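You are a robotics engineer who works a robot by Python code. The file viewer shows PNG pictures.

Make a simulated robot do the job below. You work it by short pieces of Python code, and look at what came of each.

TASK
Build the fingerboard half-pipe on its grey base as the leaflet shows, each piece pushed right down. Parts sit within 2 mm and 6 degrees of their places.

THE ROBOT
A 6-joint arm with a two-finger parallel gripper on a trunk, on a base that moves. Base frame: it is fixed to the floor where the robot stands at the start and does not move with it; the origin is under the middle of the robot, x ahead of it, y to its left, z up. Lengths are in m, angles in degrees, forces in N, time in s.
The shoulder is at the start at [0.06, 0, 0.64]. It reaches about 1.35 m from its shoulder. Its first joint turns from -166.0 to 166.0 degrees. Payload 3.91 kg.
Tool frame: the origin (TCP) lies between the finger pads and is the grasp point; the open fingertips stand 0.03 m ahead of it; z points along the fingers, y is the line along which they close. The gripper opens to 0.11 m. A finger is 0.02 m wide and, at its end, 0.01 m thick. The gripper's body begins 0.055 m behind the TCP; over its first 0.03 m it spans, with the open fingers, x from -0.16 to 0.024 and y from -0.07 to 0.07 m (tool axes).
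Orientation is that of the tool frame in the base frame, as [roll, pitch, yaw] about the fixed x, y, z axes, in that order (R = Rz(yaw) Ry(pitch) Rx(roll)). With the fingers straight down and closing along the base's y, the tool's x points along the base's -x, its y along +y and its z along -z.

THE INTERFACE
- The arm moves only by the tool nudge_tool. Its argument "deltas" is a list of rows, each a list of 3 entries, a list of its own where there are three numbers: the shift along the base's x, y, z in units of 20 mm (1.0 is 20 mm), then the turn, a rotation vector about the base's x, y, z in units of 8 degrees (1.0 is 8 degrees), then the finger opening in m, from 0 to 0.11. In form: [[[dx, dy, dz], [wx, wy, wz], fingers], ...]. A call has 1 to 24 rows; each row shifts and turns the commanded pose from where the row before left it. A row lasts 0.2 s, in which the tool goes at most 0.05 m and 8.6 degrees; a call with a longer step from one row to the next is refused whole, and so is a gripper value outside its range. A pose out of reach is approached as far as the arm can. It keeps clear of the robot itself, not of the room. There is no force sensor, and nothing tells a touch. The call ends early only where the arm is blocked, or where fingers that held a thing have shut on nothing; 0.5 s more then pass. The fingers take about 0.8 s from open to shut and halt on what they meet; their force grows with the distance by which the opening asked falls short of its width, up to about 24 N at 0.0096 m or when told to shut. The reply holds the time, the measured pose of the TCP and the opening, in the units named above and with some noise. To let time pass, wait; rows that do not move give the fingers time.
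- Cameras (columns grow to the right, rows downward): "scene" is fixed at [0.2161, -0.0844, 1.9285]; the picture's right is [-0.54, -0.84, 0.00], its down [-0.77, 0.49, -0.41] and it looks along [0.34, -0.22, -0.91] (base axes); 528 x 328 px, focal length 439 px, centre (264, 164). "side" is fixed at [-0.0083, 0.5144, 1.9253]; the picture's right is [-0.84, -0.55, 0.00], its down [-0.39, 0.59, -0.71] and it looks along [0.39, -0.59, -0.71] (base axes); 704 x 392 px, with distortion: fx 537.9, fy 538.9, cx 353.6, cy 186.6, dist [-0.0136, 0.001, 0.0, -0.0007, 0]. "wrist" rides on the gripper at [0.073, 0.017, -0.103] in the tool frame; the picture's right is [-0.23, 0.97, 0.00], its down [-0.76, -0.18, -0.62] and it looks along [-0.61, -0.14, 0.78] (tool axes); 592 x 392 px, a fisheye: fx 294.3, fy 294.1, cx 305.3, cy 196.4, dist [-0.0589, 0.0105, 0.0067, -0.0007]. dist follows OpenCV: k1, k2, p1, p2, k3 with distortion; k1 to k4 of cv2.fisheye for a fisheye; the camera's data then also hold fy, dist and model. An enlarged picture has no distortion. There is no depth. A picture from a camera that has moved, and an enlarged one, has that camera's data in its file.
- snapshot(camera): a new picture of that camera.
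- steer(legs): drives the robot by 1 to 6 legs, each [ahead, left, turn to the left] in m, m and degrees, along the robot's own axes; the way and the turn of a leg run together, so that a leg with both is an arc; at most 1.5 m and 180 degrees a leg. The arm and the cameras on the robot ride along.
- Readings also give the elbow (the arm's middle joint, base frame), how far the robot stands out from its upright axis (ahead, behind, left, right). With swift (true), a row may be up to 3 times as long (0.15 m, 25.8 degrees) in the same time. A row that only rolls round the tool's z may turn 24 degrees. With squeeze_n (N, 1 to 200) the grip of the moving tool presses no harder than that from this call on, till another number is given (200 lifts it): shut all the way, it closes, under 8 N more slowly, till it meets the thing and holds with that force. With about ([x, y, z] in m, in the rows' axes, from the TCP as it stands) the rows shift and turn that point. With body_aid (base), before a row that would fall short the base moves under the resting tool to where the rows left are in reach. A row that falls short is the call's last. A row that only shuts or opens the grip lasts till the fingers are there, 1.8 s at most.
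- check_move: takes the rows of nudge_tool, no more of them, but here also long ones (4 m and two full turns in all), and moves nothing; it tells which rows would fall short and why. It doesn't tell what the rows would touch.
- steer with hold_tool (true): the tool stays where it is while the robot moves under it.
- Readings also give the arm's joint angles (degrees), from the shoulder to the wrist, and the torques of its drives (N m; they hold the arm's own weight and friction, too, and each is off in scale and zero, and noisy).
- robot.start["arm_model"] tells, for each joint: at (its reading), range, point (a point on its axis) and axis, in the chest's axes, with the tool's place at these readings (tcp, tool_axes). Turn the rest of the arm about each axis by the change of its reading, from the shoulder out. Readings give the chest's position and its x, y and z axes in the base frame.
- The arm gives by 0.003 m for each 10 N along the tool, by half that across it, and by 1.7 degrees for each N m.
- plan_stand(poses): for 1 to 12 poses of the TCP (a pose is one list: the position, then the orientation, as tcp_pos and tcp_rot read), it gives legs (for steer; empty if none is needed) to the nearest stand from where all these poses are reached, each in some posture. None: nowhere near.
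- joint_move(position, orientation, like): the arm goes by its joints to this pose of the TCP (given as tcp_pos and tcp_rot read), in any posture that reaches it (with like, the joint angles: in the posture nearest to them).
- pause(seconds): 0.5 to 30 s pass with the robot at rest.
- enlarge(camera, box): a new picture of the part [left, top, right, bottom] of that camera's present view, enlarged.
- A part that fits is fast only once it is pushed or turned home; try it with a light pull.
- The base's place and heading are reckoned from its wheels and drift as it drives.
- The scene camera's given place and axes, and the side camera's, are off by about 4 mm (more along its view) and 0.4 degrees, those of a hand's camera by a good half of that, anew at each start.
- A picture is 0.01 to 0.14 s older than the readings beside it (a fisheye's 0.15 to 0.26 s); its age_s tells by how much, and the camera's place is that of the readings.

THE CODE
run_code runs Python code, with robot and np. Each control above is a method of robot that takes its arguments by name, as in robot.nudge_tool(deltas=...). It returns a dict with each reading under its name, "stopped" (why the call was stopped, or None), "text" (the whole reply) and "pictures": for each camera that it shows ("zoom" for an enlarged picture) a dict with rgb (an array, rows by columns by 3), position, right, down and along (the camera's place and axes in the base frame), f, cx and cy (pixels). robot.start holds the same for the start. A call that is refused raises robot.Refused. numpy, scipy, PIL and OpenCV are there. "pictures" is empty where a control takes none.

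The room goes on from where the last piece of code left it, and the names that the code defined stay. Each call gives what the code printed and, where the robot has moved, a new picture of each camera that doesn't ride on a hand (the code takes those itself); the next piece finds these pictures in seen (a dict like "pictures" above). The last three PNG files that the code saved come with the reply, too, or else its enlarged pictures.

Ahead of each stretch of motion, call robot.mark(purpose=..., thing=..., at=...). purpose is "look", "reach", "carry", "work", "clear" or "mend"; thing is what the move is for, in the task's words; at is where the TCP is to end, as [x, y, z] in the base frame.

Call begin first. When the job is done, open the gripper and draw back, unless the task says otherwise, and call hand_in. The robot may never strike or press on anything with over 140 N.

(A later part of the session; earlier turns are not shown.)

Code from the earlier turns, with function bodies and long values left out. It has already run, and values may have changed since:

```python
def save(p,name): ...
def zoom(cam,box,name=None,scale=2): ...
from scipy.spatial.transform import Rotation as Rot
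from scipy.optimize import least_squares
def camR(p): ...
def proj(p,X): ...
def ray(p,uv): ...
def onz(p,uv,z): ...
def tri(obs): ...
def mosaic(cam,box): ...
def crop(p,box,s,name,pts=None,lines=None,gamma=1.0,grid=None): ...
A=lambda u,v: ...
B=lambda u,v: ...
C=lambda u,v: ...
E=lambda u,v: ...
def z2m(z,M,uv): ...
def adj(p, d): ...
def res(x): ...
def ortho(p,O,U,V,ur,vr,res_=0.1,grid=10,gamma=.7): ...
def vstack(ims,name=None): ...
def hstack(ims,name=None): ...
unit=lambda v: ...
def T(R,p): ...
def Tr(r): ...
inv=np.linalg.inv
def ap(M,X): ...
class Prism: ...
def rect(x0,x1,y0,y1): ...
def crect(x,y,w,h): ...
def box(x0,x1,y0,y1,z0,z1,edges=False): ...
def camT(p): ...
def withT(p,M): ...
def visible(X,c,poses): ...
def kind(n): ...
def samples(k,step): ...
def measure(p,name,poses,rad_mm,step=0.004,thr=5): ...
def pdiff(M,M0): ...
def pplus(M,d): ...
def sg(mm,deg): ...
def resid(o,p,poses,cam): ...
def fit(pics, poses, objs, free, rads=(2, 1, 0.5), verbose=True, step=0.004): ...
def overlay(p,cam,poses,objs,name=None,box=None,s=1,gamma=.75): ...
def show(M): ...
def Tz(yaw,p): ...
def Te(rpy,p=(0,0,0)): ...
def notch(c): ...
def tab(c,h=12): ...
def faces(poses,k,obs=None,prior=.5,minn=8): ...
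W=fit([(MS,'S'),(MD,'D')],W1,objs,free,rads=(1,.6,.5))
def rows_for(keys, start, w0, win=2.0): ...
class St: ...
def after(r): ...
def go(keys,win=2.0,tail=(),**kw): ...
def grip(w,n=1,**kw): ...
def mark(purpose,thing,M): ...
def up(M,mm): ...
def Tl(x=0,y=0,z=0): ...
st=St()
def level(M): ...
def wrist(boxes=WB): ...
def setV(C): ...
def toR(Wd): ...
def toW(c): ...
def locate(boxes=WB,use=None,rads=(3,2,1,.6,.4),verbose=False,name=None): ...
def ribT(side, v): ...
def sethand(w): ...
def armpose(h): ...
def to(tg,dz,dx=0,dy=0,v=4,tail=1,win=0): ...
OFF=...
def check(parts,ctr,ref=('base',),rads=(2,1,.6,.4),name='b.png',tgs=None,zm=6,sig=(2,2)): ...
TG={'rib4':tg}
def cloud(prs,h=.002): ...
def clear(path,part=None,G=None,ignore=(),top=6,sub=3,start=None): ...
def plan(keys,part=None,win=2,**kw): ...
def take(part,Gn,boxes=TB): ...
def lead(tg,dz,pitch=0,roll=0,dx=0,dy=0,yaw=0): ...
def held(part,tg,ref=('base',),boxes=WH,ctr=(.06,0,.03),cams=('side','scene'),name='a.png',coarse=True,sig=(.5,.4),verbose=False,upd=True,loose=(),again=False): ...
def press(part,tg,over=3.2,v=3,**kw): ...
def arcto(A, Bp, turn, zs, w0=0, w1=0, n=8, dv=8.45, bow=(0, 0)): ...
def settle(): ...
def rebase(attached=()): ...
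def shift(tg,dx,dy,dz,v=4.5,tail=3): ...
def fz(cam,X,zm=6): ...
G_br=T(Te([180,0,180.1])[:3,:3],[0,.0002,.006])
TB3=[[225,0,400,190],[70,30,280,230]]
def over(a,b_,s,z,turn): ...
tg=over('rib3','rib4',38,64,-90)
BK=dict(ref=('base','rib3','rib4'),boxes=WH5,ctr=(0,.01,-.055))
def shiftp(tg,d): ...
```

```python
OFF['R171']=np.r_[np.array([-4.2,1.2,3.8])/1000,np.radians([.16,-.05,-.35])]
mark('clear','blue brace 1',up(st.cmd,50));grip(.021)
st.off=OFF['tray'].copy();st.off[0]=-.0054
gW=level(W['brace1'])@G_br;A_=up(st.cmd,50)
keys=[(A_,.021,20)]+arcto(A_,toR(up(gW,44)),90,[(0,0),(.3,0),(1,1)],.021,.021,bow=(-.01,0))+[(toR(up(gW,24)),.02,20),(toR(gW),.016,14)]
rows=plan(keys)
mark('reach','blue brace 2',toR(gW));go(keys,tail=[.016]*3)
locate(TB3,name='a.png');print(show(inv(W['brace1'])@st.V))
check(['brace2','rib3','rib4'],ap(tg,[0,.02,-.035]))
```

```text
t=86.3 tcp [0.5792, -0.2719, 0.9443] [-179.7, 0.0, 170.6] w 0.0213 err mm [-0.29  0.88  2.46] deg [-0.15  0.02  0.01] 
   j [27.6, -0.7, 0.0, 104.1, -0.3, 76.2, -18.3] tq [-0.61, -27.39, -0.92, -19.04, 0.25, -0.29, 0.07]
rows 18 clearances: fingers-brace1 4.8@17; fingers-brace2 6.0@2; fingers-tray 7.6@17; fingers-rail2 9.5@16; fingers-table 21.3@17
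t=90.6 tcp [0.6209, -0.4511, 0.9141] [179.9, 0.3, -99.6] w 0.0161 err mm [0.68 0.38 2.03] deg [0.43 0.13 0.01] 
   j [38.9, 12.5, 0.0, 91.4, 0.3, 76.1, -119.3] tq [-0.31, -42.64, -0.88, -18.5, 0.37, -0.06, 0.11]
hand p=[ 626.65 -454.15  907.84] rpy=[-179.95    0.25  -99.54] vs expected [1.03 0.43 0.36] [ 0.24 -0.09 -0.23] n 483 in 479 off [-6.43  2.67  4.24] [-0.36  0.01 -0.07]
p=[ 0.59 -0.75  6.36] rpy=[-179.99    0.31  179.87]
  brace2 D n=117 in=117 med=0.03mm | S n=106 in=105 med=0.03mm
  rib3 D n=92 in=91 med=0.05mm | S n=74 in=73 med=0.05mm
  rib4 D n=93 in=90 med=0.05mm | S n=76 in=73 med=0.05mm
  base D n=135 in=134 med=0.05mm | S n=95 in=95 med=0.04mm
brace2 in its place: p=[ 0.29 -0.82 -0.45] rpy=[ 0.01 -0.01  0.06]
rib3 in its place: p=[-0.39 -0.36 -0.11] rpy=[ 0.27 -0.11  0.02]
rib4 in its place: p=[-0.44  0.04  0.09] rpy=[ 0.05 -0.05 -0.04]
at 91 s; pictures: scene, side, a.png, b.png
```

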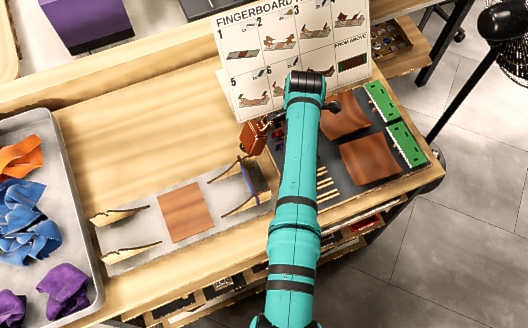

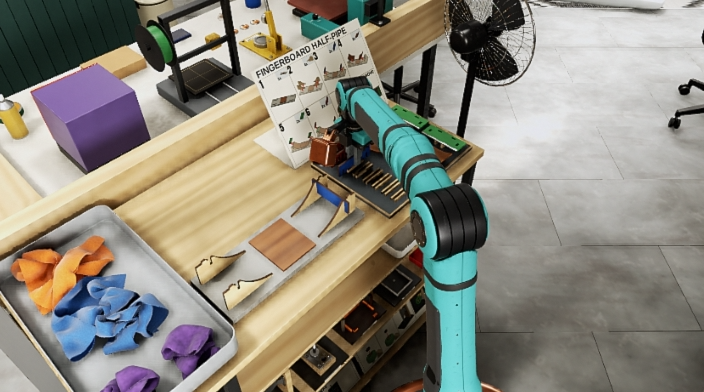

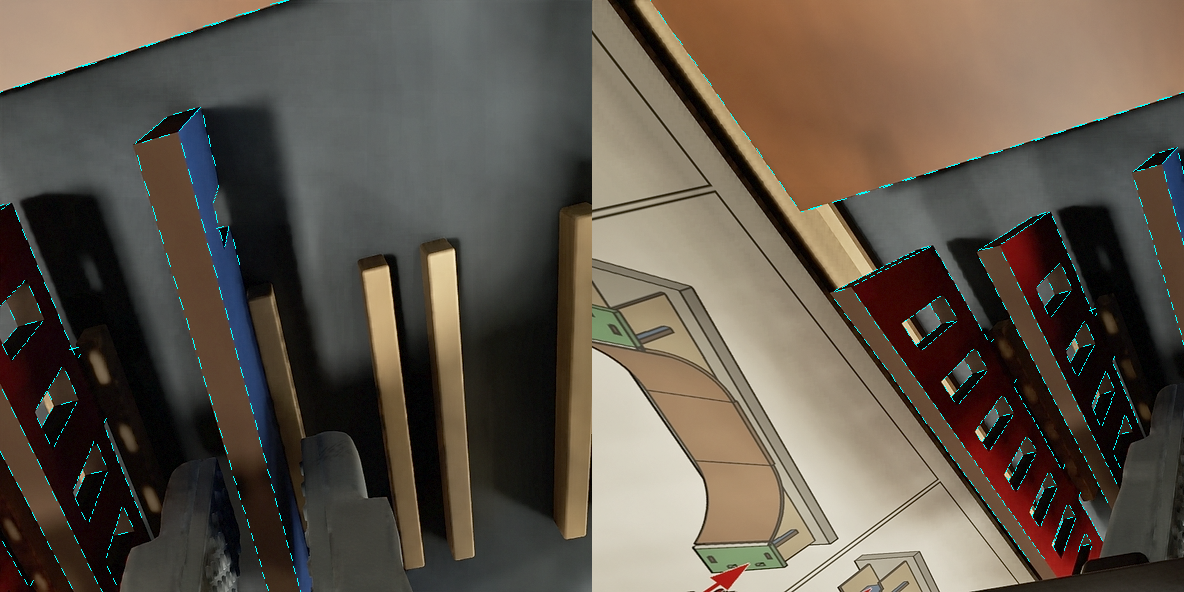

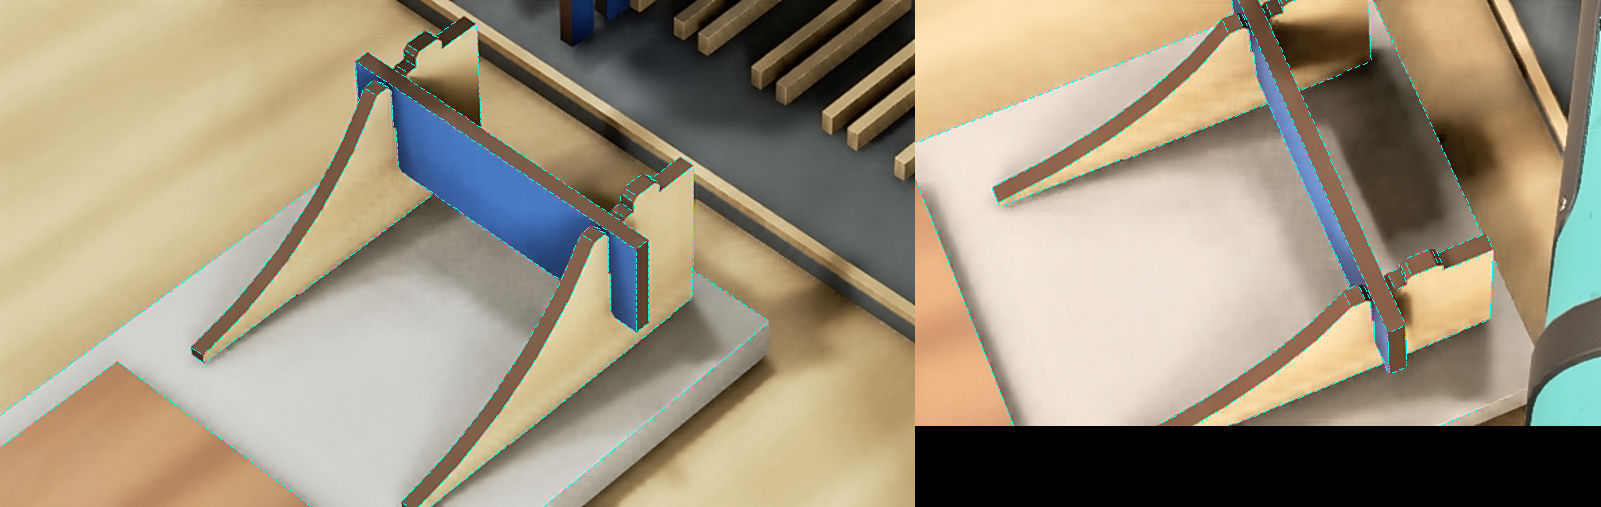

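```python
take('brace1',G_br);st.G[:3,3]+=[.0004,0,.0005]
TG['brace1']=ribT(1,0)@Tz(90,[.038,0,.064]);tg=over('rib1','rib2',38,63.4,90);print(show(inv(TG['brace1'])@tg))
gp=tg@st.G;st.off=OFF['R171'].copy();st.off[:3]=[-.0035,-.0003,.0036]
A_=up(st.cmd,100)
keys=[(A_,0,25)]+arcto(A_,toR(up(gp,66)),-90,[(0,0),(.6,0),(1,1)],bow=(-.015,0))+[(toR(up(gp,46)),0,14)]
rows=plan(keys,'brace1');print(robot.check_move(deltas=rows)['text'])
mark('carry','blue brace 2',toR(gp));go(keys,tail=[0]*3)
BK=dict(ref=('base','rib1','rib2'),boxes=[[235,0,375,160],[120,0,420,150],[60,0,300,230],[150,110,300,260]],ctr=(0,-.01,-.055))
held('brace1',tg,loose=('rib1','rib2'),**BK)
```

```text
t=91.2 tcp [0.6208, -0.4514, 0.9145] [-179.6, 0.1, -99.6] w 0.0056 err mm [0.58 0.08 2.43] deg [ 0.15 -0.33  0.01] 
   j [38.9, 12.4, 0.0, 91.6, 0.3, 75.6, -119.4] tq [-1.04, -41.88, -1.53, -18.37, 0.33, 0.03, 0.02]
p=[ 0.24  0.06 -0.3 ] rpy=[-0.    0.    0.04]
rows 19 clearances: part-tray 0.6@0; part-rib2 5.8@18; part-rib1 6.1@18; part-table 7.4@0; fingers-tray 10.7@0; part-sheet1 11.6@1
every row is in reach
t=96.3 tcp [0.6351, 0.0677, 0.9913] [179.9, 0.1, 170.9] w 0.0049 err mm [0.   1.29 0.99] deg [-0.08 -0.06  0.26] 
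   j [-6.8, -1.8, 0.0, 100.3, 0.0, 81.3, 15.9] tq [-0.9, -25.59, -1.76, -19.6, 0.02, -0.39, 0.05]
hand vs expected [ 0.23 -0.5  -0.76] [ 0.03 -0.09  0.09] off [-3.73  0.2   4.36] [ 0.13  0.04 -0.44] C.ref 1151/1165 C.part 171/174 D.ref 278/290 D.part 56/56 S.ref 72/73
  tool in part p=[0.05 0.37 6.48] rpy=[-179.59    0.25 -179.96]
  PART in target p=[ 1.23 -0.57 45.62] rpy=[0.46 0.16 0.15] keys [[1.12, -0.38, 45.76], [1.12, -0.12, 45.49]]
    rib1 p=[-0.09  0.33  0.17] rpy=[-0.1  -0.02  0.05]
    rib2 p=[-0.05 -0.2   0.11] rpy=[-0.12  0.05  0.08]
at 96 s; pictures: scene, side, a.png
```

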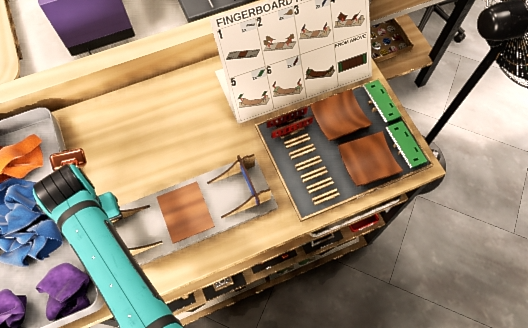

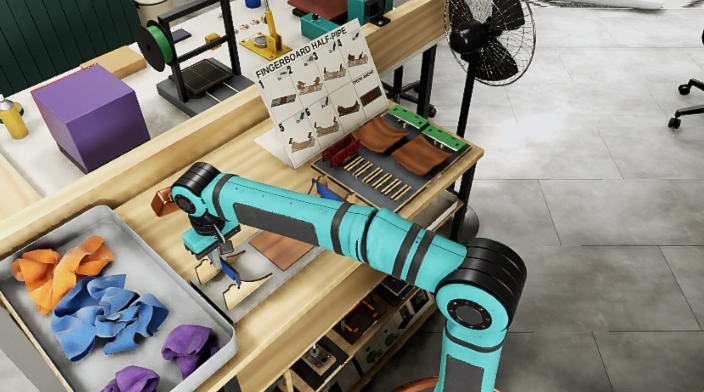

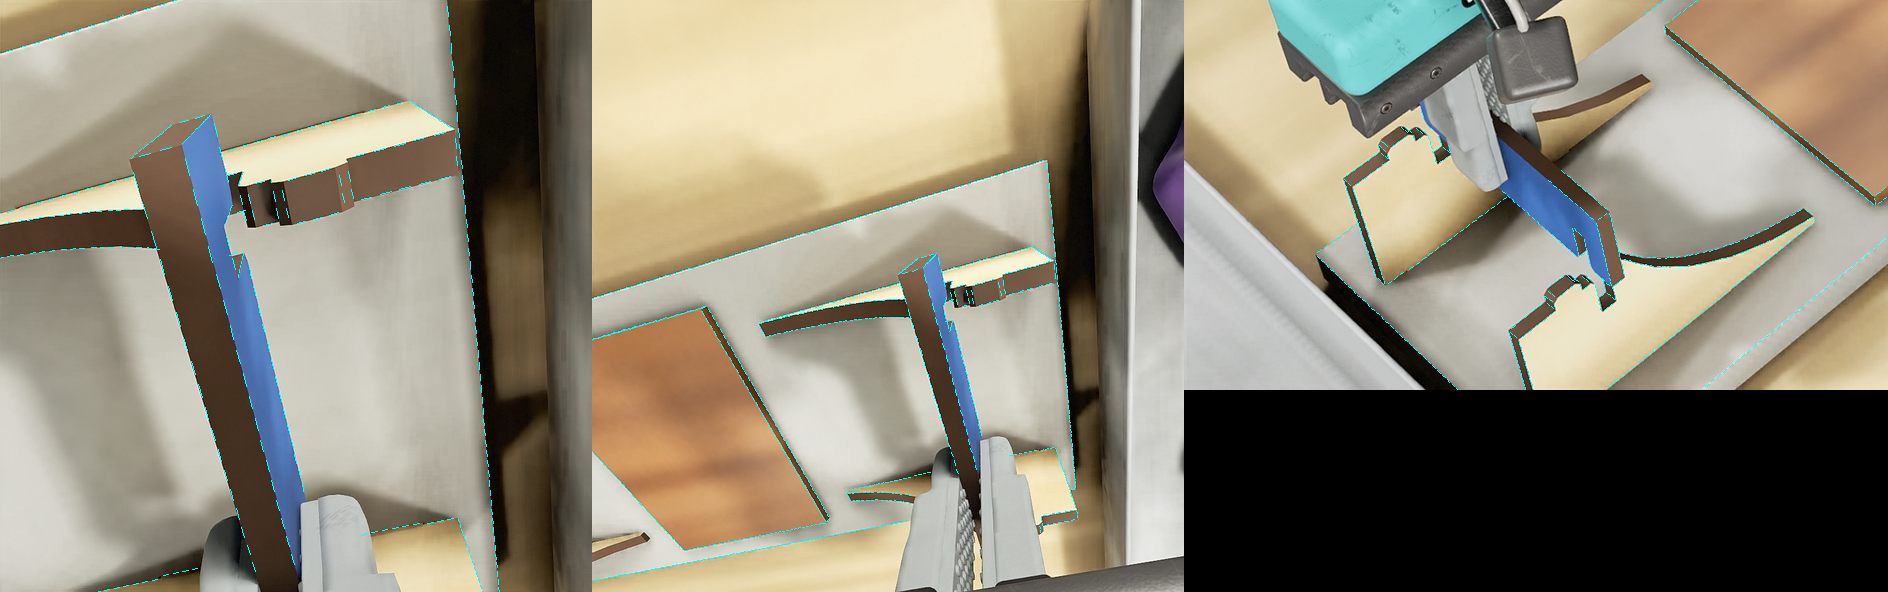

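```python
go([(shiftp(tg,[-1.0,.35,-4]),0,5),(shiftp(tg,[-1.0,.35,-23]),0,6.4)],win=0,tail=[0]*3)
held('brace1',tg,**BK)
```

```text
t=97.8 tcp [0.6348, 0.0682, 0.9694] [179.9, 0.1, 170.9] w 0.0049 err mm [0.64 1.28 2.09] deg [-0.08 -0.06  0.26] 
   j [-6.7, -1.7, 0.0, 102.6, 0.0, 78.9, 15.8] tq [-1.28, -26.4, -0.79, -19.39, 0.08, -0.2, 0.14]
hand vs expected [-0.36 -1.44 -0.15] [-0.04 -0.37 -0.  ] off [-3.37  1.63  4.51] [ 0.17  0.42 -0.44] C.ref 995/1079 C.part 172/174 D.ref 240/281 D.part 47/47 S.ref 60/68
  tool in part p=[0.1  0.22 5.49] rpy=[-179.66    0.27 -179.93]
  PART in target p=[ 0.09 -1.56 23.46] rpy=[ 0.4  -0.19  0.12] keys [[0.22, -1.38, 23.3], [0.22, -1.17, 23.63]]
at 98 s; pictures: scene, side, a.png
```

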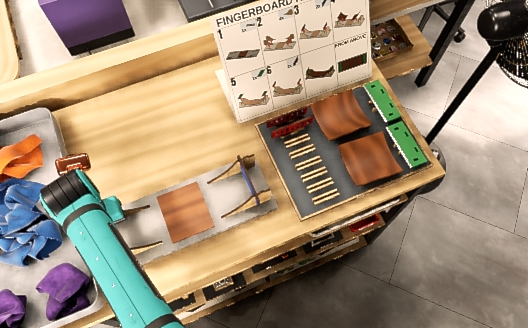

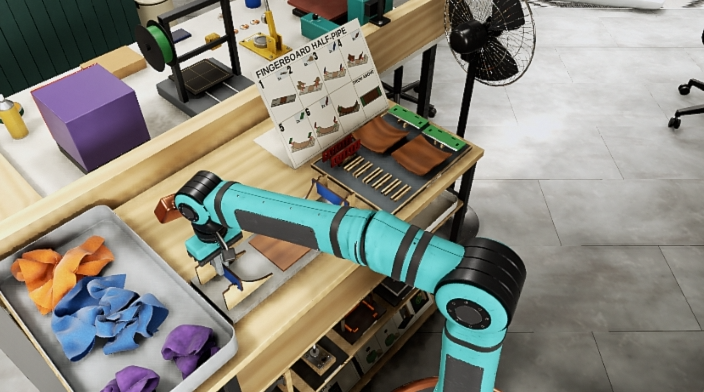

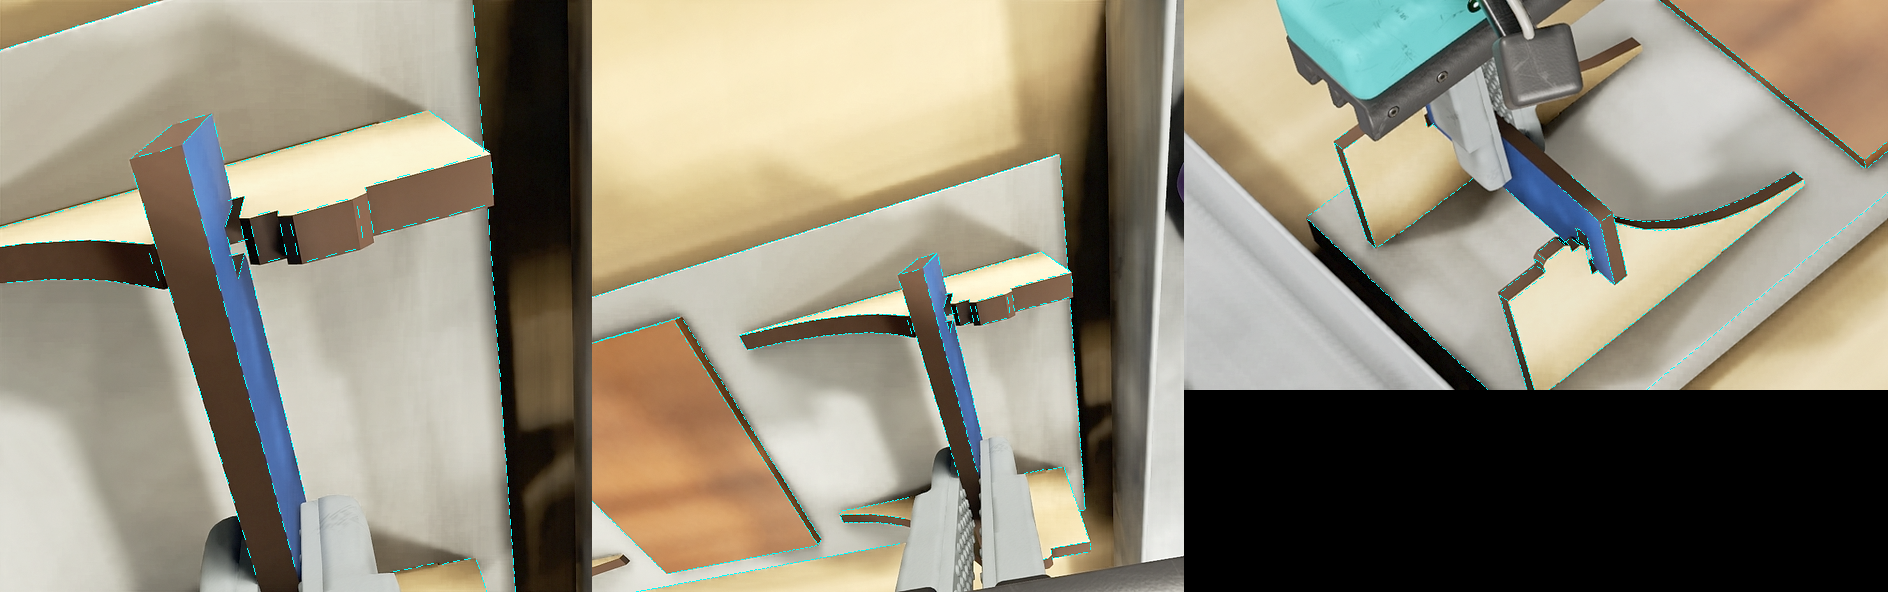

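```python
settle();st.G[2,3]=.0065
held('brace1',tg,loose=('rib1','rib2'),sig=(.2,.2),**BK)
```

```text
t=98.3 tcp [0.6347, 0.0682, 0.9694] [179.9, 0.1, 170.9] w 0.0049 err mm [0.54 1.28 2.09] deg [-0.08 -0.06  0.26] 
   j [-6.7, -1.7, 0.0, 102.6, 0.0, 78.9, 15.8] tq [-1.16, -26.53, -0.97, -19.1, 0.0, -0.31, 0.1]
hand vs expected [ 0.51 -0.11  0.19] [ 0.04  0.36 -0.  ] off [-3.88  1.74  4.32] [ 0.13  0.06 -0.44] C.ref 1062/1073 C.part 169/173 D.ref 271/286 D.part 45/45 S.ref 70/72
  tool in part p=[0.06 0.38 6.44] rpy=[-179.57    0.26 -179.91]
  PART in target p=[ 0.61 -1.73 22.7 ] rpy=[0.47 0.16 0.1 ] keys [[0.5, -1.49, 22.84], [0.5, -1.32, 22.56]]
    rib1 p=[-0.1   0.34  0.24] rpy=[-0.16 -0.04  0.02]
    rib2 p=[-0.05 -0.18  0.21] rpy=[-0.56  0.06  0.07]
at 98 s; pictures: scene, side, a.png
```

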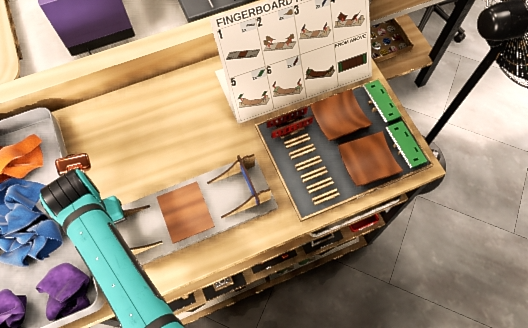

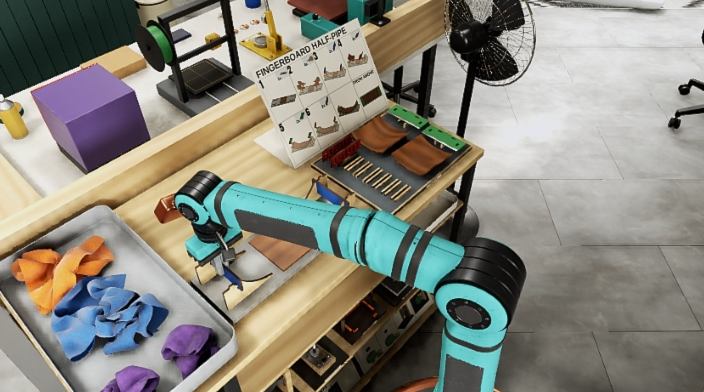

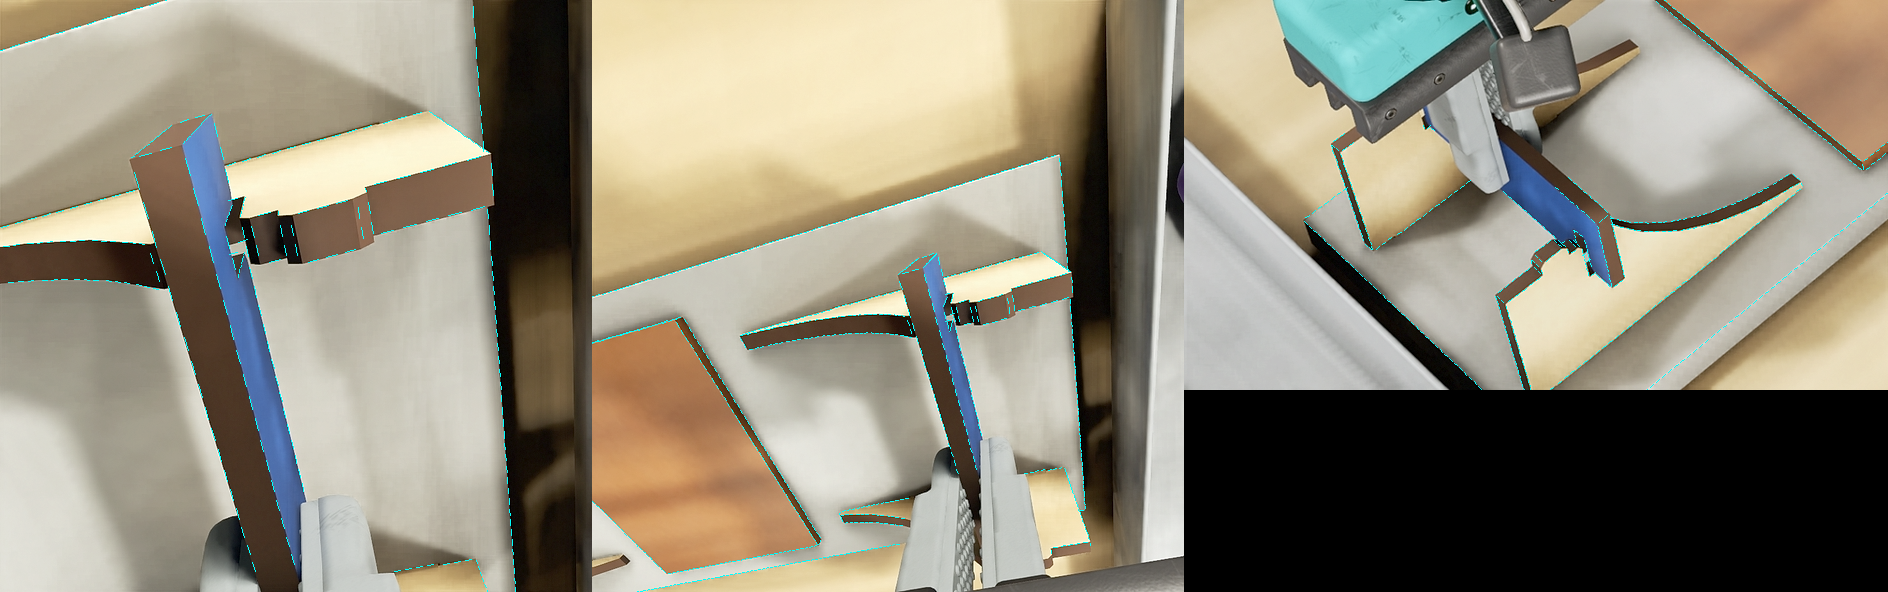

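```python
go([(shiftp(tg,[-.45,1.45,-2.0]),0,3)],win=0,tail=[0]*3)
held('brace1',tg,loose=('rib1','rib2'),sig=(.2,.2),**BK)
```

```text
t=99.2 tcp [0.633, 0.0686, 0.9673] [179.9, 0.1, 170.9] w 0.0049 err mm [-0.95  0.18  1.99] deg [-0.08 -0.06  0.26] 
   j [-6.8, -1.7, 0.0, 102.8, 0.0, 78.7, 16.0] tq [-1.55, -26.59, -1.26, -18.89, 0.12, -0.26, 0.01]
hand vs expected [-0.59 -0.02  0.55] [ 0.02  0.02 -0.  ] off [-3.29  1.77  3.77] [ 0.11  0.04 -0.43] C.ref 1059/1072 C.part 155/157 D.ref 274/288 D.part 42/45 S.ref 65/69
  tool in part p=[0.06 0.37 6.44] rpy=[-179.59    0.26 -179.92]
  PART in target p=[-0.42 -0.39 21.25] rpy=[0.47 0.18 0.1 ] keys [[-0.55, -0.15, 21.41], [-0.55, 0.03, 21.1]]
    rib1 p=[-0.09  0.3   0.33] rpy=[-0.19 -0.01  0.02]
    rib2 p=[ 0.01 -0.24  0.25] rpy=[-0.14  0.04  0.09]
at 99 s; pictures: scene, side, a.png
```

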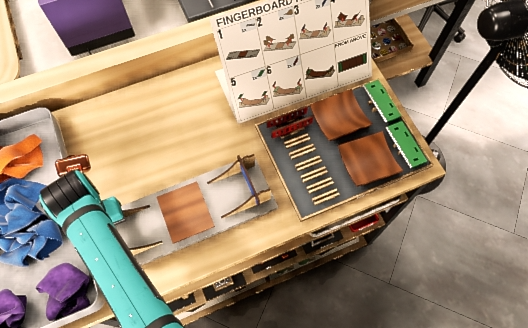

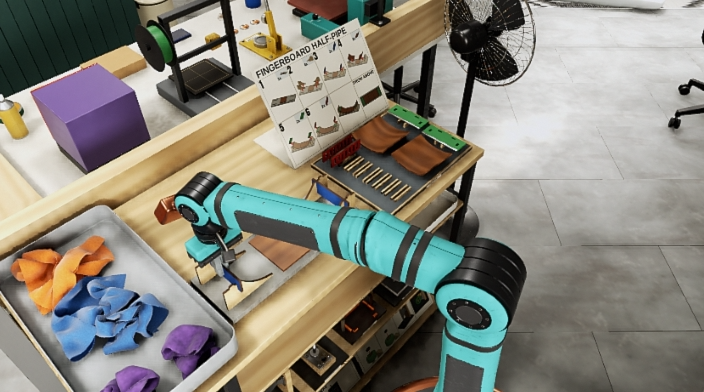

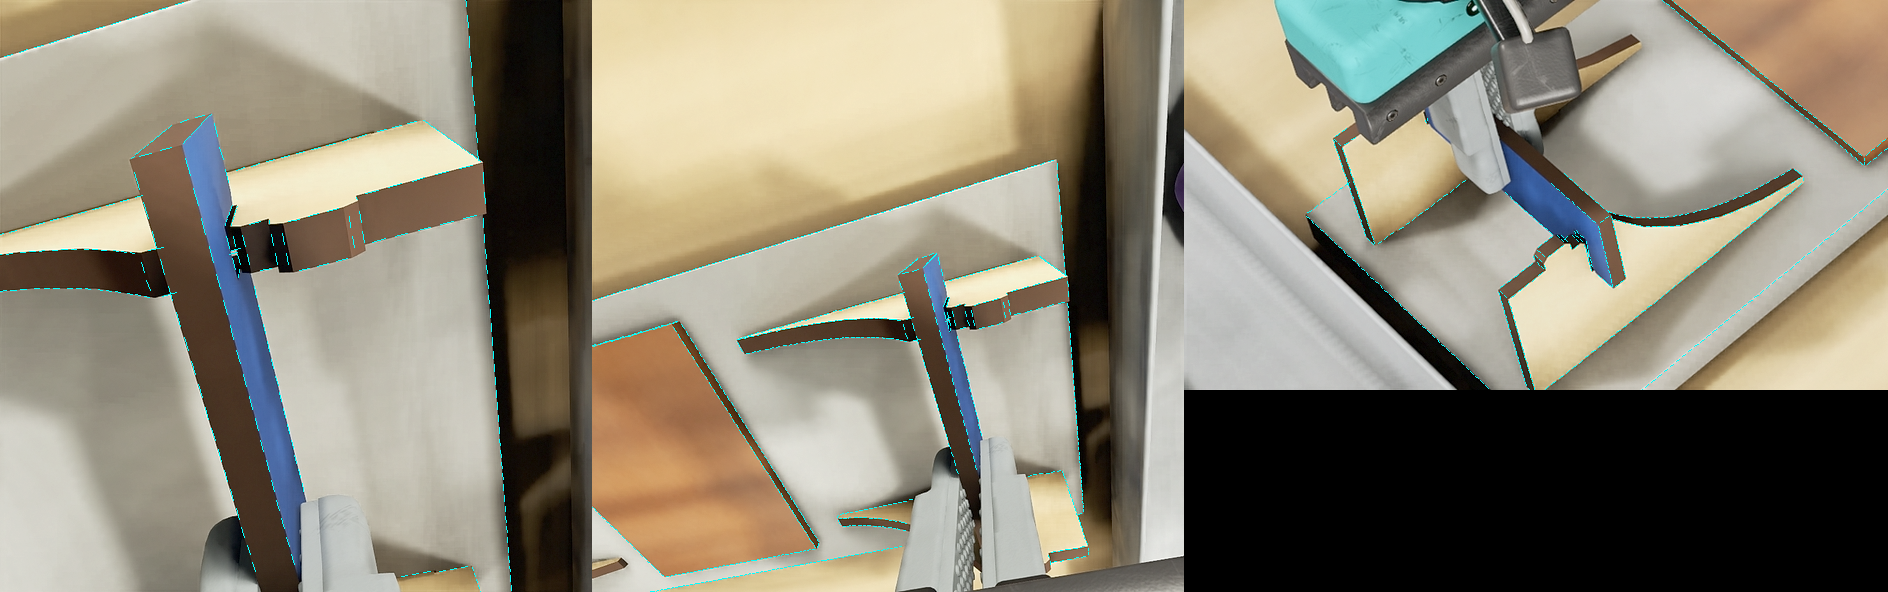

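```python
mark('work','blue brace 2',toR(tg@st.G))
go([(shiftp(tg,[.3,.1,-2.5]),0,3),(shiftp(tg,[.3,.1,-7]),0,2.3)],win=0,tail=[0]*3)
held('brace1',tg,loose=('rib1','rib2'),sig=(.3,.2),**BK)
```

```text
t=100.5 tcp [0.6337, 0.0695, 0.9605] [179.9, 0.1, 170.9] w 0.0049 err mm [-0.56  1.03  2.19] deg [-0.08 -0.06  0.26] 
   j [-6.9, -1.6, 0.0, 103.3, 0.0, 78.0, 16.1] tq [-1.16, -25.93, -0.97, -19.33, 0.33, -0.43, 0.02]
hand vs expected [0.42 0.93 0.08] [-0.05  0.03 -0.01] off [-3.71  0.84  3.69] [ 0.15  0.01 -0.42] C.ref 1021/1029 C.part 156/156 D.ref 268/292 D.part 44/44 S.ref 64/69
  tool in part p=[0.05 0.4  6.57] rpy=[-179.58    0.27 -179.9 ]
  PART in target p=[ 0.15  0.66 14.21] rpy=[0.44 0.21 0.07] keys [[0.01, 0.9, 14.4], [0.01, 1.02, 14.03]]
    rib1 p=[-0.47  0.28  0.31] rpy=[-0.3  -0.28  0.04]
    rib2 p=[-0.42 -0.2   0.13] rpy=[-0.12 -0.01  0.13]
at 101 s; pictures: scene, side, a.png
```

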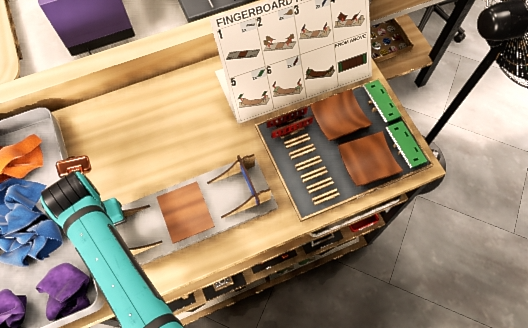

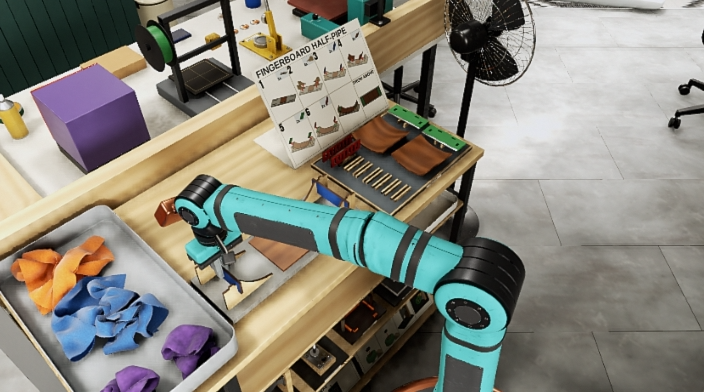

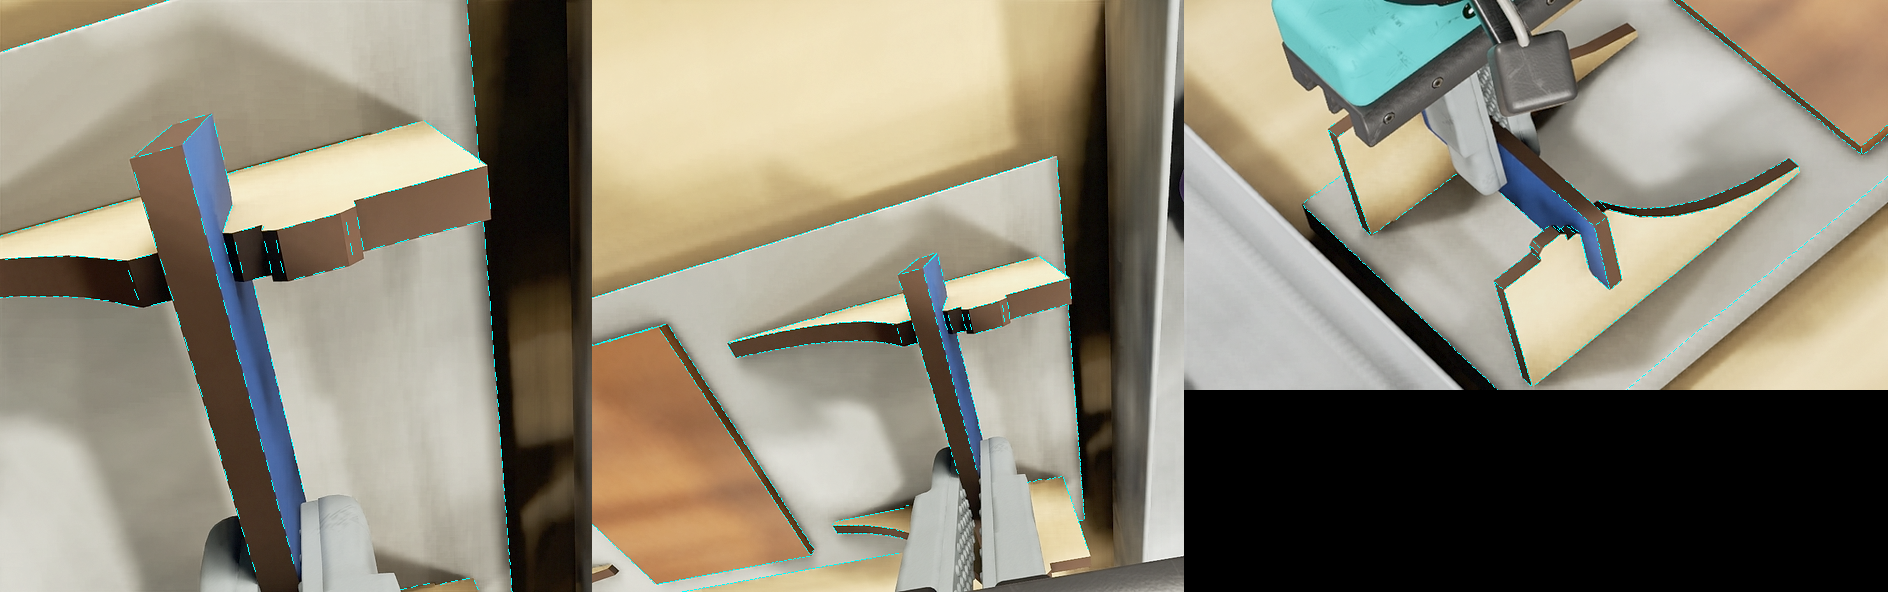

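```python
go([(shiftp(tg,[0,-.65,-17.3]),0,4)],win=0,tail=[0]*3);st.off[2]-=.003
held('brace1',tg,loose=('rib1','rib2'),sig=(.8,.4),**BK)
```

```text
t=102.2 tcp [0.6346, 0.0694, 0.947] [179.9, 0.1, 170.8] w 0.0049 err mm [0.44 1.57 5.99] deg [-0.08 -0.06  0.16] 
   j [-6.9, -1.4, 0.0, 104.6, -0.1, 76.5, 16.1] tq [-1.97, -21.77, -1.26, -15.41, 0.38, -0.37, 0.08]
hand vs expected [-0.12  0.16  0.23] [-0.02 -0.09 -0.  ] off [-3.59  0.68  0.46] [ 0.17  0.11 -0.42] C.ref 929/942 C.part 154/154 D.ref 273/296 D.part 38/38 S.ref 55/62
  tool in part p=[0.06 0.38 6.46] rpy=[-179.6     0.25 -179.89]
  PART in target p=[0.02 0.16 0.25] rpy=[0.41 0.09 0.06] keys [[-0.05, 0.39, 0.33], [-0.05, 0.49, 0.17]]
    rib1 p=[-0.41  0.19  0.26] rpy=[-0.26 -0.03  0.06]
    rib2 p=[-0.28 -0.24  0.2 ] rpy=[-0.02  0.04  0.15]
at 102 s; pictures: scene, side, a.png
```

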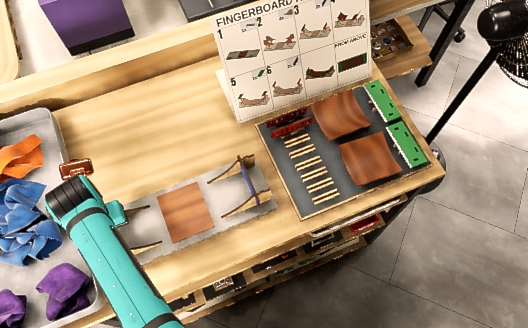

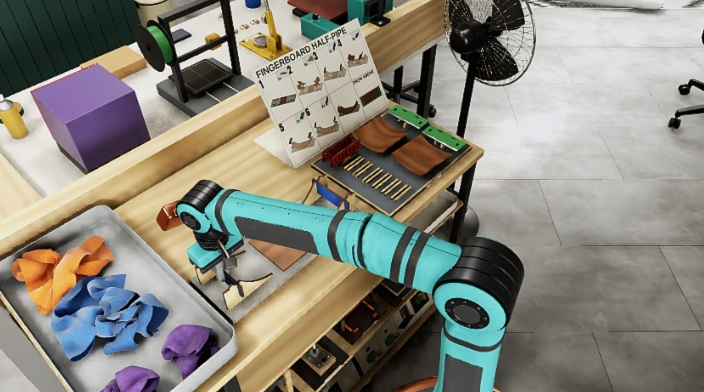

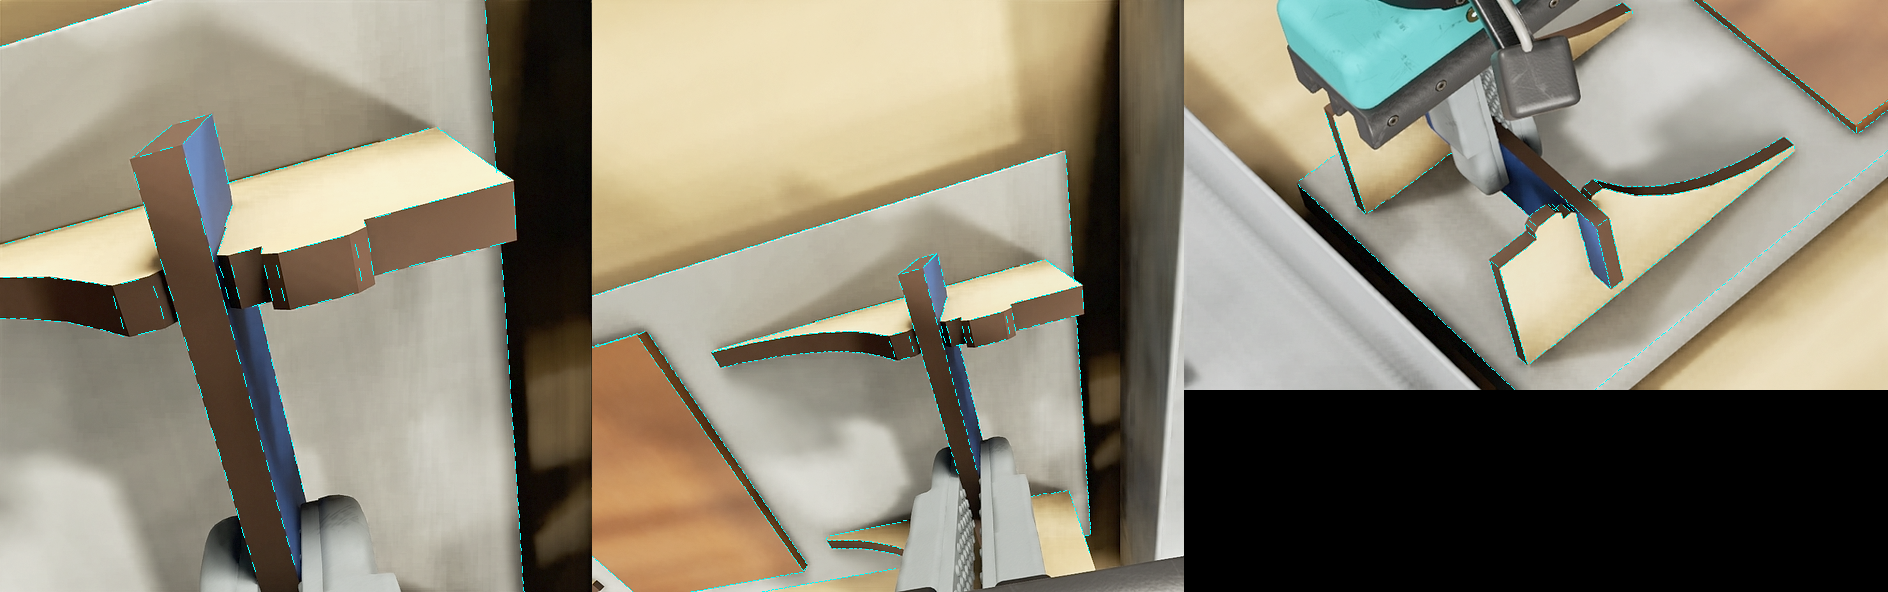

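```python
OFF['L171']=np.r_[np.array([-3.6,1.1,3.9])/1000,np.radians([.15,.04,-.38])]
AM=robot.start['arm_model'];CH=T(np.array(robot.start['chest axes']).T,robot.start['chest position']);JI=[0,1,3,4,5,6]
def FK(q,pts=False):
    M=np.eye(4);ps=[]
    for i in JI:
        a=unit(AM['axis'][i]);p=np.array(AM['point'][i]);R=Rot.from_rotvec(a*np.radians(q[i]-AM['at'][i])).as_matrix()
        M=M@T(R,p-R@p);ps.append(ap(CH@M,p))
    M=CH@M@T(np.array(AM['tool_axes']).T,AM['tcp']);u,s,vt=np.linalg.svd(M[:3,:3]);M[:3,:3]=u@vt
    return (M,np.array(ps)) if pts else M
def IK(M,q0):
    def f(x):
        q=np.zeros(7);q[JI]=x;return pdiff(FK(q),M)*[1,1,1,.3,.3,.3]
    s=least_squares(f,np.array(q0)[JI],method='lm');q=np.zeros(7);q[JI]=s.x;return q
def joints(path,q=None,every=3):
    q=np.array(st.r['joint angles']) if q is None else q;Q=[]
    for M,w in path:q=IK(M,q);Q.append(q)
    Q=np.array(Q);print('joints min',Q.min(0).round(0),'max',Q.max(0).round(0),'end',Q[-1].round(0),'max step',abs(np.diff(Q,axis=0)).max(0).round(1));return Q[-1]
print(show(FK(st.r['joint angles'])),st.r['tcp_pos'])
def Gsheet(depth,sgn,extra=0):
    th=np.radians(30)-depth/2/122;p=np.array([122*np.sin(th),0,120-122*np.cos(th)]);a=th+np.radians(extra)
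    t=np.array([np.cos(a),0,np.sin(a)]);n=np.array([-np.sin(a),0,np.cos(a)])*sgn
    return T(np.c_[np.cross(n,-t),n,-t],(p+t*(30-depth/2))/1000)
def sheetT(side):return W['base']@Tz(0 if side>0 else 180,[0,0,0])@Tl(55,0,126)@Te([0,-30,0])@Tl(0,0,-120)
def blend(A,Bp,fs,zs=None,w=None,v=45,dv=8.3):
    d=pdiff(Bp,A);out=[]
    for i,f in enumerate(fs):
        fp,fr,dz=f;M=pplus(A,np.r_[d[:3]*fp,d[3:]*fr]);out.append((up(M,dz),w,v,dv))
    return out
Gs=Gsheet(15,-1);gW=W['sheet2']@Gs;print(show(gW))
st.off=np.r_[np.array([-5.3,2.5,4.5])/1000,np.radians([0,0,-.3])]
pre=gW@Tl(0,0,-32);A_=up(st.cmd,52)
keys=[(A_,.021,20)]+blend(A_,toR(gW@Tl(0,0,-60)),[(.25,.15,30),(.5,.42,45),(.78,.75,35),(1,1,0)],w=.016)+[(toR(pre),.016,16)]
rows,path=rows_for(keys,st.cmd,.021,2);clear(path,top=8);q=joints(path)
clear([(gW,.016)],start=pre,top=8)
tg=sheetT(1);print(show(tg@Gs));clear([(tg@Gs,.004)],start=tg@Gs);q2=IK(toR(tg@Gs),[-10,0,0,100,0,70,10]);print(q2)
print(robot.check_move(deltas=rows[:24])['text'])
```

```text
p=[632.87  67.78 948.18] rpy=[-179.99    0.32  170.83] [0.6346, 0.0694, 0.947]
p=[ 402.08 -563.78  893.73] rpy=[-116.36   -0.13 -103.24]
rows 22 clearances: fingers-brace1 5.8@2; fingers-tray 15.0@21; fingers-sheet2 18.0@21; fingers-table 22.4@21
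joints min [  -7.  -21.    0.  102.  -11.   36. -199.] max [ 77.  -1.   0. 125.  77.  81.  16.] end [  76.   -2.    0.  121.   77.   54. -199.] max step [ 7.8  4.2  0.   2.5 16.4  6.9 25. ]
rows 1 clearances: fingers-tray 3.5@0; fingers-sheet2 5.8@0; fingers-table 8.1@0
p=[636.82  63.43 947.53] rpy=[-146.48    0.    170.84]
rows 1 clearances: fingers-brace1 0.5@0
[-16.8716   2.9735   0.     102.99   -29.6686  90.3552  30.4961]
would fall short: row 18, 19, 20 (row 18: joint 6 at its end (1 is at the shoulder); short by 0.024 m and 4.0 degrees; another posture of the arm reaches the last pose; with body_aid the robot looks for a place from which the rows are in reach)
at 102 s; pictures: scene, side
```

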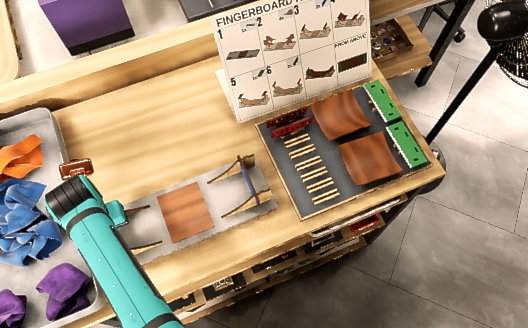

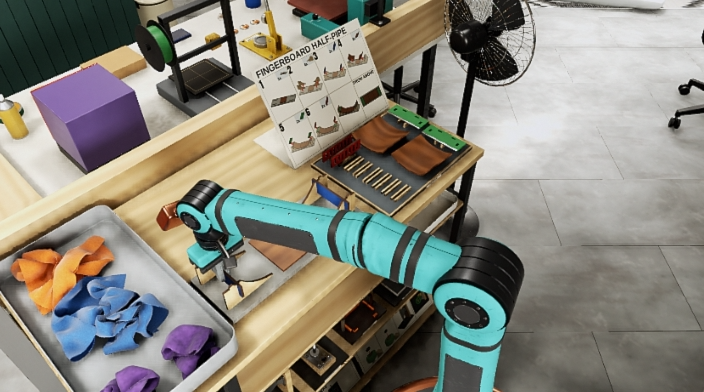

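```python
Gs=Gsheet(15,1);gW=W['sheet2']@Gs;print(show(gW))
st.off=np.r_[np.array([-5.6,1.8,4.5])/1000,np.radians([0,0,-.3])]
pre=gW@Tl(0,0,-30);A_=up(st.cmd,54)
keys=[(A_,.021,20)]+blend(A_,toR(gW@Tl(0,0,-58)),[(.25,.15,22),(.5,.42,35),(.78,.75,30),(1,1,0)],w=.015)+[(toR(pre),.015,16)]
keys[1]=(keys[1][0],.019)+keys[1][2:]
rows,path=rows_for(keys,st.cmd,.021,2);clear(path,top=8);q=joints(path)
clear([(gW,.015)],start=pre,top=8)
print(robot.check_move(deltas=rows[:24])['text'])
tg=sheetT(-1);q2=IK(toR(tg@Gs),[30,0,0,100,0,70,10]);print(q2)
g1=W['sheet1']@Gs;clear([(g1,.015)],start=g1@Tl(0,0,-30),ignore=('sheet2',),top=8);print(IK(toR(g1),q))
```

```text
p=[ 402.08 -563.78  893.73] rpy=[116.36   0.13  76.76]
rows 22 clearances: fingers-brace1 6.8@2; fingers-tray 13.8@21; fingers-sheet2 15.9@21; fingers-table 21.9@21
joints min [ -7. -16.   0. 101.   0.  54. -19.] max [ 77.  -1.   0. 122.  77.  80.  16.] end [ 76.  -2.   0. 121.  77.  54. -19.] max step [7.1 2.6 0.  2.4 6.5 2.9 3.1]
rows 1 clearances: fingers-tray 4.0@0; fingers-sheet2 5.3@0; fingers-table 8.6@0
every row is in reach
[ 37.3043   3.9386   0.     101.8782  29.2378  91.2005 -31.6769]
rows 1 clearances: fingers-tray 3.9@0; fingers-sheet1 5.3@0; body-tray 8.1@0; fingers-table 8.4@0; gadget-deck2 8.9@0; body-table 12.8@0
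[ 61.2675   8.1184   0.     111.5189  80.9018  45.4351 -16.7642]
at 102 s; pictures: scene, side
```

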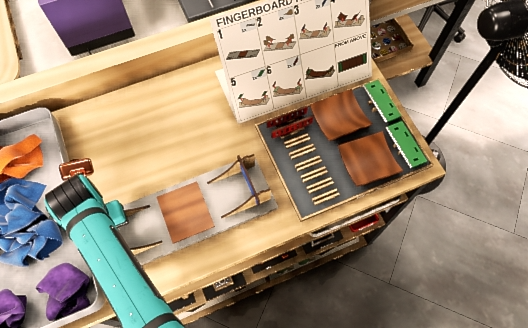

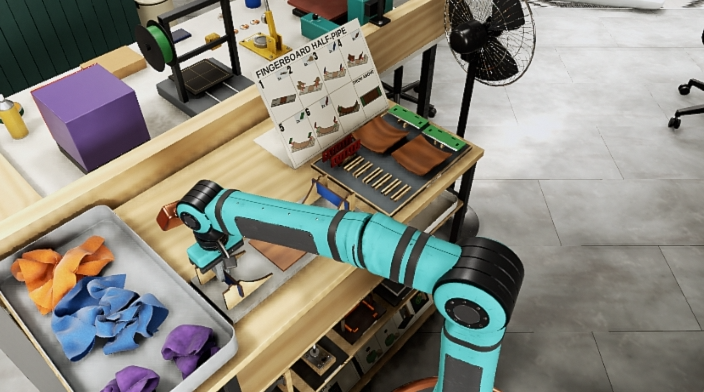

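```python
s0=withT(robot.start['pictures']['scene'],W['S']);d0=withT(robot.start['pictures']['side'],W['D'])
X,e=tri([(s0,(495,22)),(d0,(462,41))]);print('fan motor',X,e[0]);assert X[1]<-0.85
mark('clear','blue brace 2',A_);grip(.021)
mark('reach','curved sheet 1',toR(gW));go(keys,tail=[.015]*2);settle()
w=robot.snapshot(camera='wrist')['pictures']['wrist'];crop(w,[0,0,592,392],2,'c.png',gamma=.6)
SB=[[220,0,420,200],[300,0,520,220]]
locate(SB,use=['sheet1','sheet2','deck1','deck2','rail1','rail2'],rads=(5,4,3,2,1,.6,.4),name='a.png');print('tool in grasp frame',show(inv(gW)@st.V))
check(['brace1','rib1','rib2'],ap(TG['brace1'],[0,-.02,-.035]))
```

```text
fan motor [ 0.6018 -1.1026  0.9637] 0.001165244867137769
t=102.9 tcp [0.6352, 0.0697, 0.9426] [-180.0, 0.1, 170.8] w 0.0215 err mm [1.04 1.87 1.59] deg [-0.18 -0.05  0.16] 
   j [-7.0, -1.3, 0.0, 104.9, -0.1, 76.2, 16.2] tq [-0.9, -26.85, -1.24, -18.96, 0.13, -0.36, -0.02]
t=108.6 tcp [0.3695, -0.5551, 0.9134] [116.6, 0.1, 76.4] w 0.0152 err mm [-0.82  0.69  1.85] deg [ 0.08  0.23 -0.06] 
   j [75.7, -2.0, 0.0, 121.3, 76.9, 54.2, -18.4] tq [-1.85, -24.47, -1.17, -18.04, 1.29, 0.22, -0.05]
t=109.1 tcp [0.3695, -0.5552, 0.9133] [116.6, 0.1, 76.4] w 0.0152 err mm [-0.82  0.59  1.75] deg [ 0.08  0.23 -0.06] 
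   j [75.7, -2.0, 0.0, 121.3, 76.9, 54.3, -18.4] tq [-1.58, -24.83, -1.11, -17.98, 1.25, 0.27, -0.09]
hand p=[ 373.67 -556.37  907.33] rpy=[116.66   0.08  76.54] vs expected [-2.24  1.23  0.28] [ 0.12  0.28 -0.21] n 734 in 717 off [-3.36  0.57  4.22] [-0.12 -0.28 -0.09]
tool in grasp frame p=[  0.68  -0.84 -32.33] rpy=[ 0.3  -0.17  0.14]
  brace1 D n=109 in=109 med=0.04mm | S n=97 in=97 med=0.08mm
  rib1 D n=116 in=114 med=0.05mm | S n=95 in=91 med=0.06mm
  rib2 D n=105 in=102 med=0.05mm | S n=80 in=78 med=0.07mm
  base D n=168 in=162 med=0.05mm | S n=69 in=69 med=0.05mm
brace1 in its place: p=[ 0.51  0.3  -0.38] rpy=[0.07 0.05 0.13]
rib1 in its place: p=[-0.4   0.31  0.06] rpy=[-0.23  0.03  0.1 ]
rib2 in its place: p=[-0.21 -0.28  0.24] rpy=[-0.18 -0.02  0.14]
at 109 s; pictures: scene, side, c.png, a.png, b.png
```

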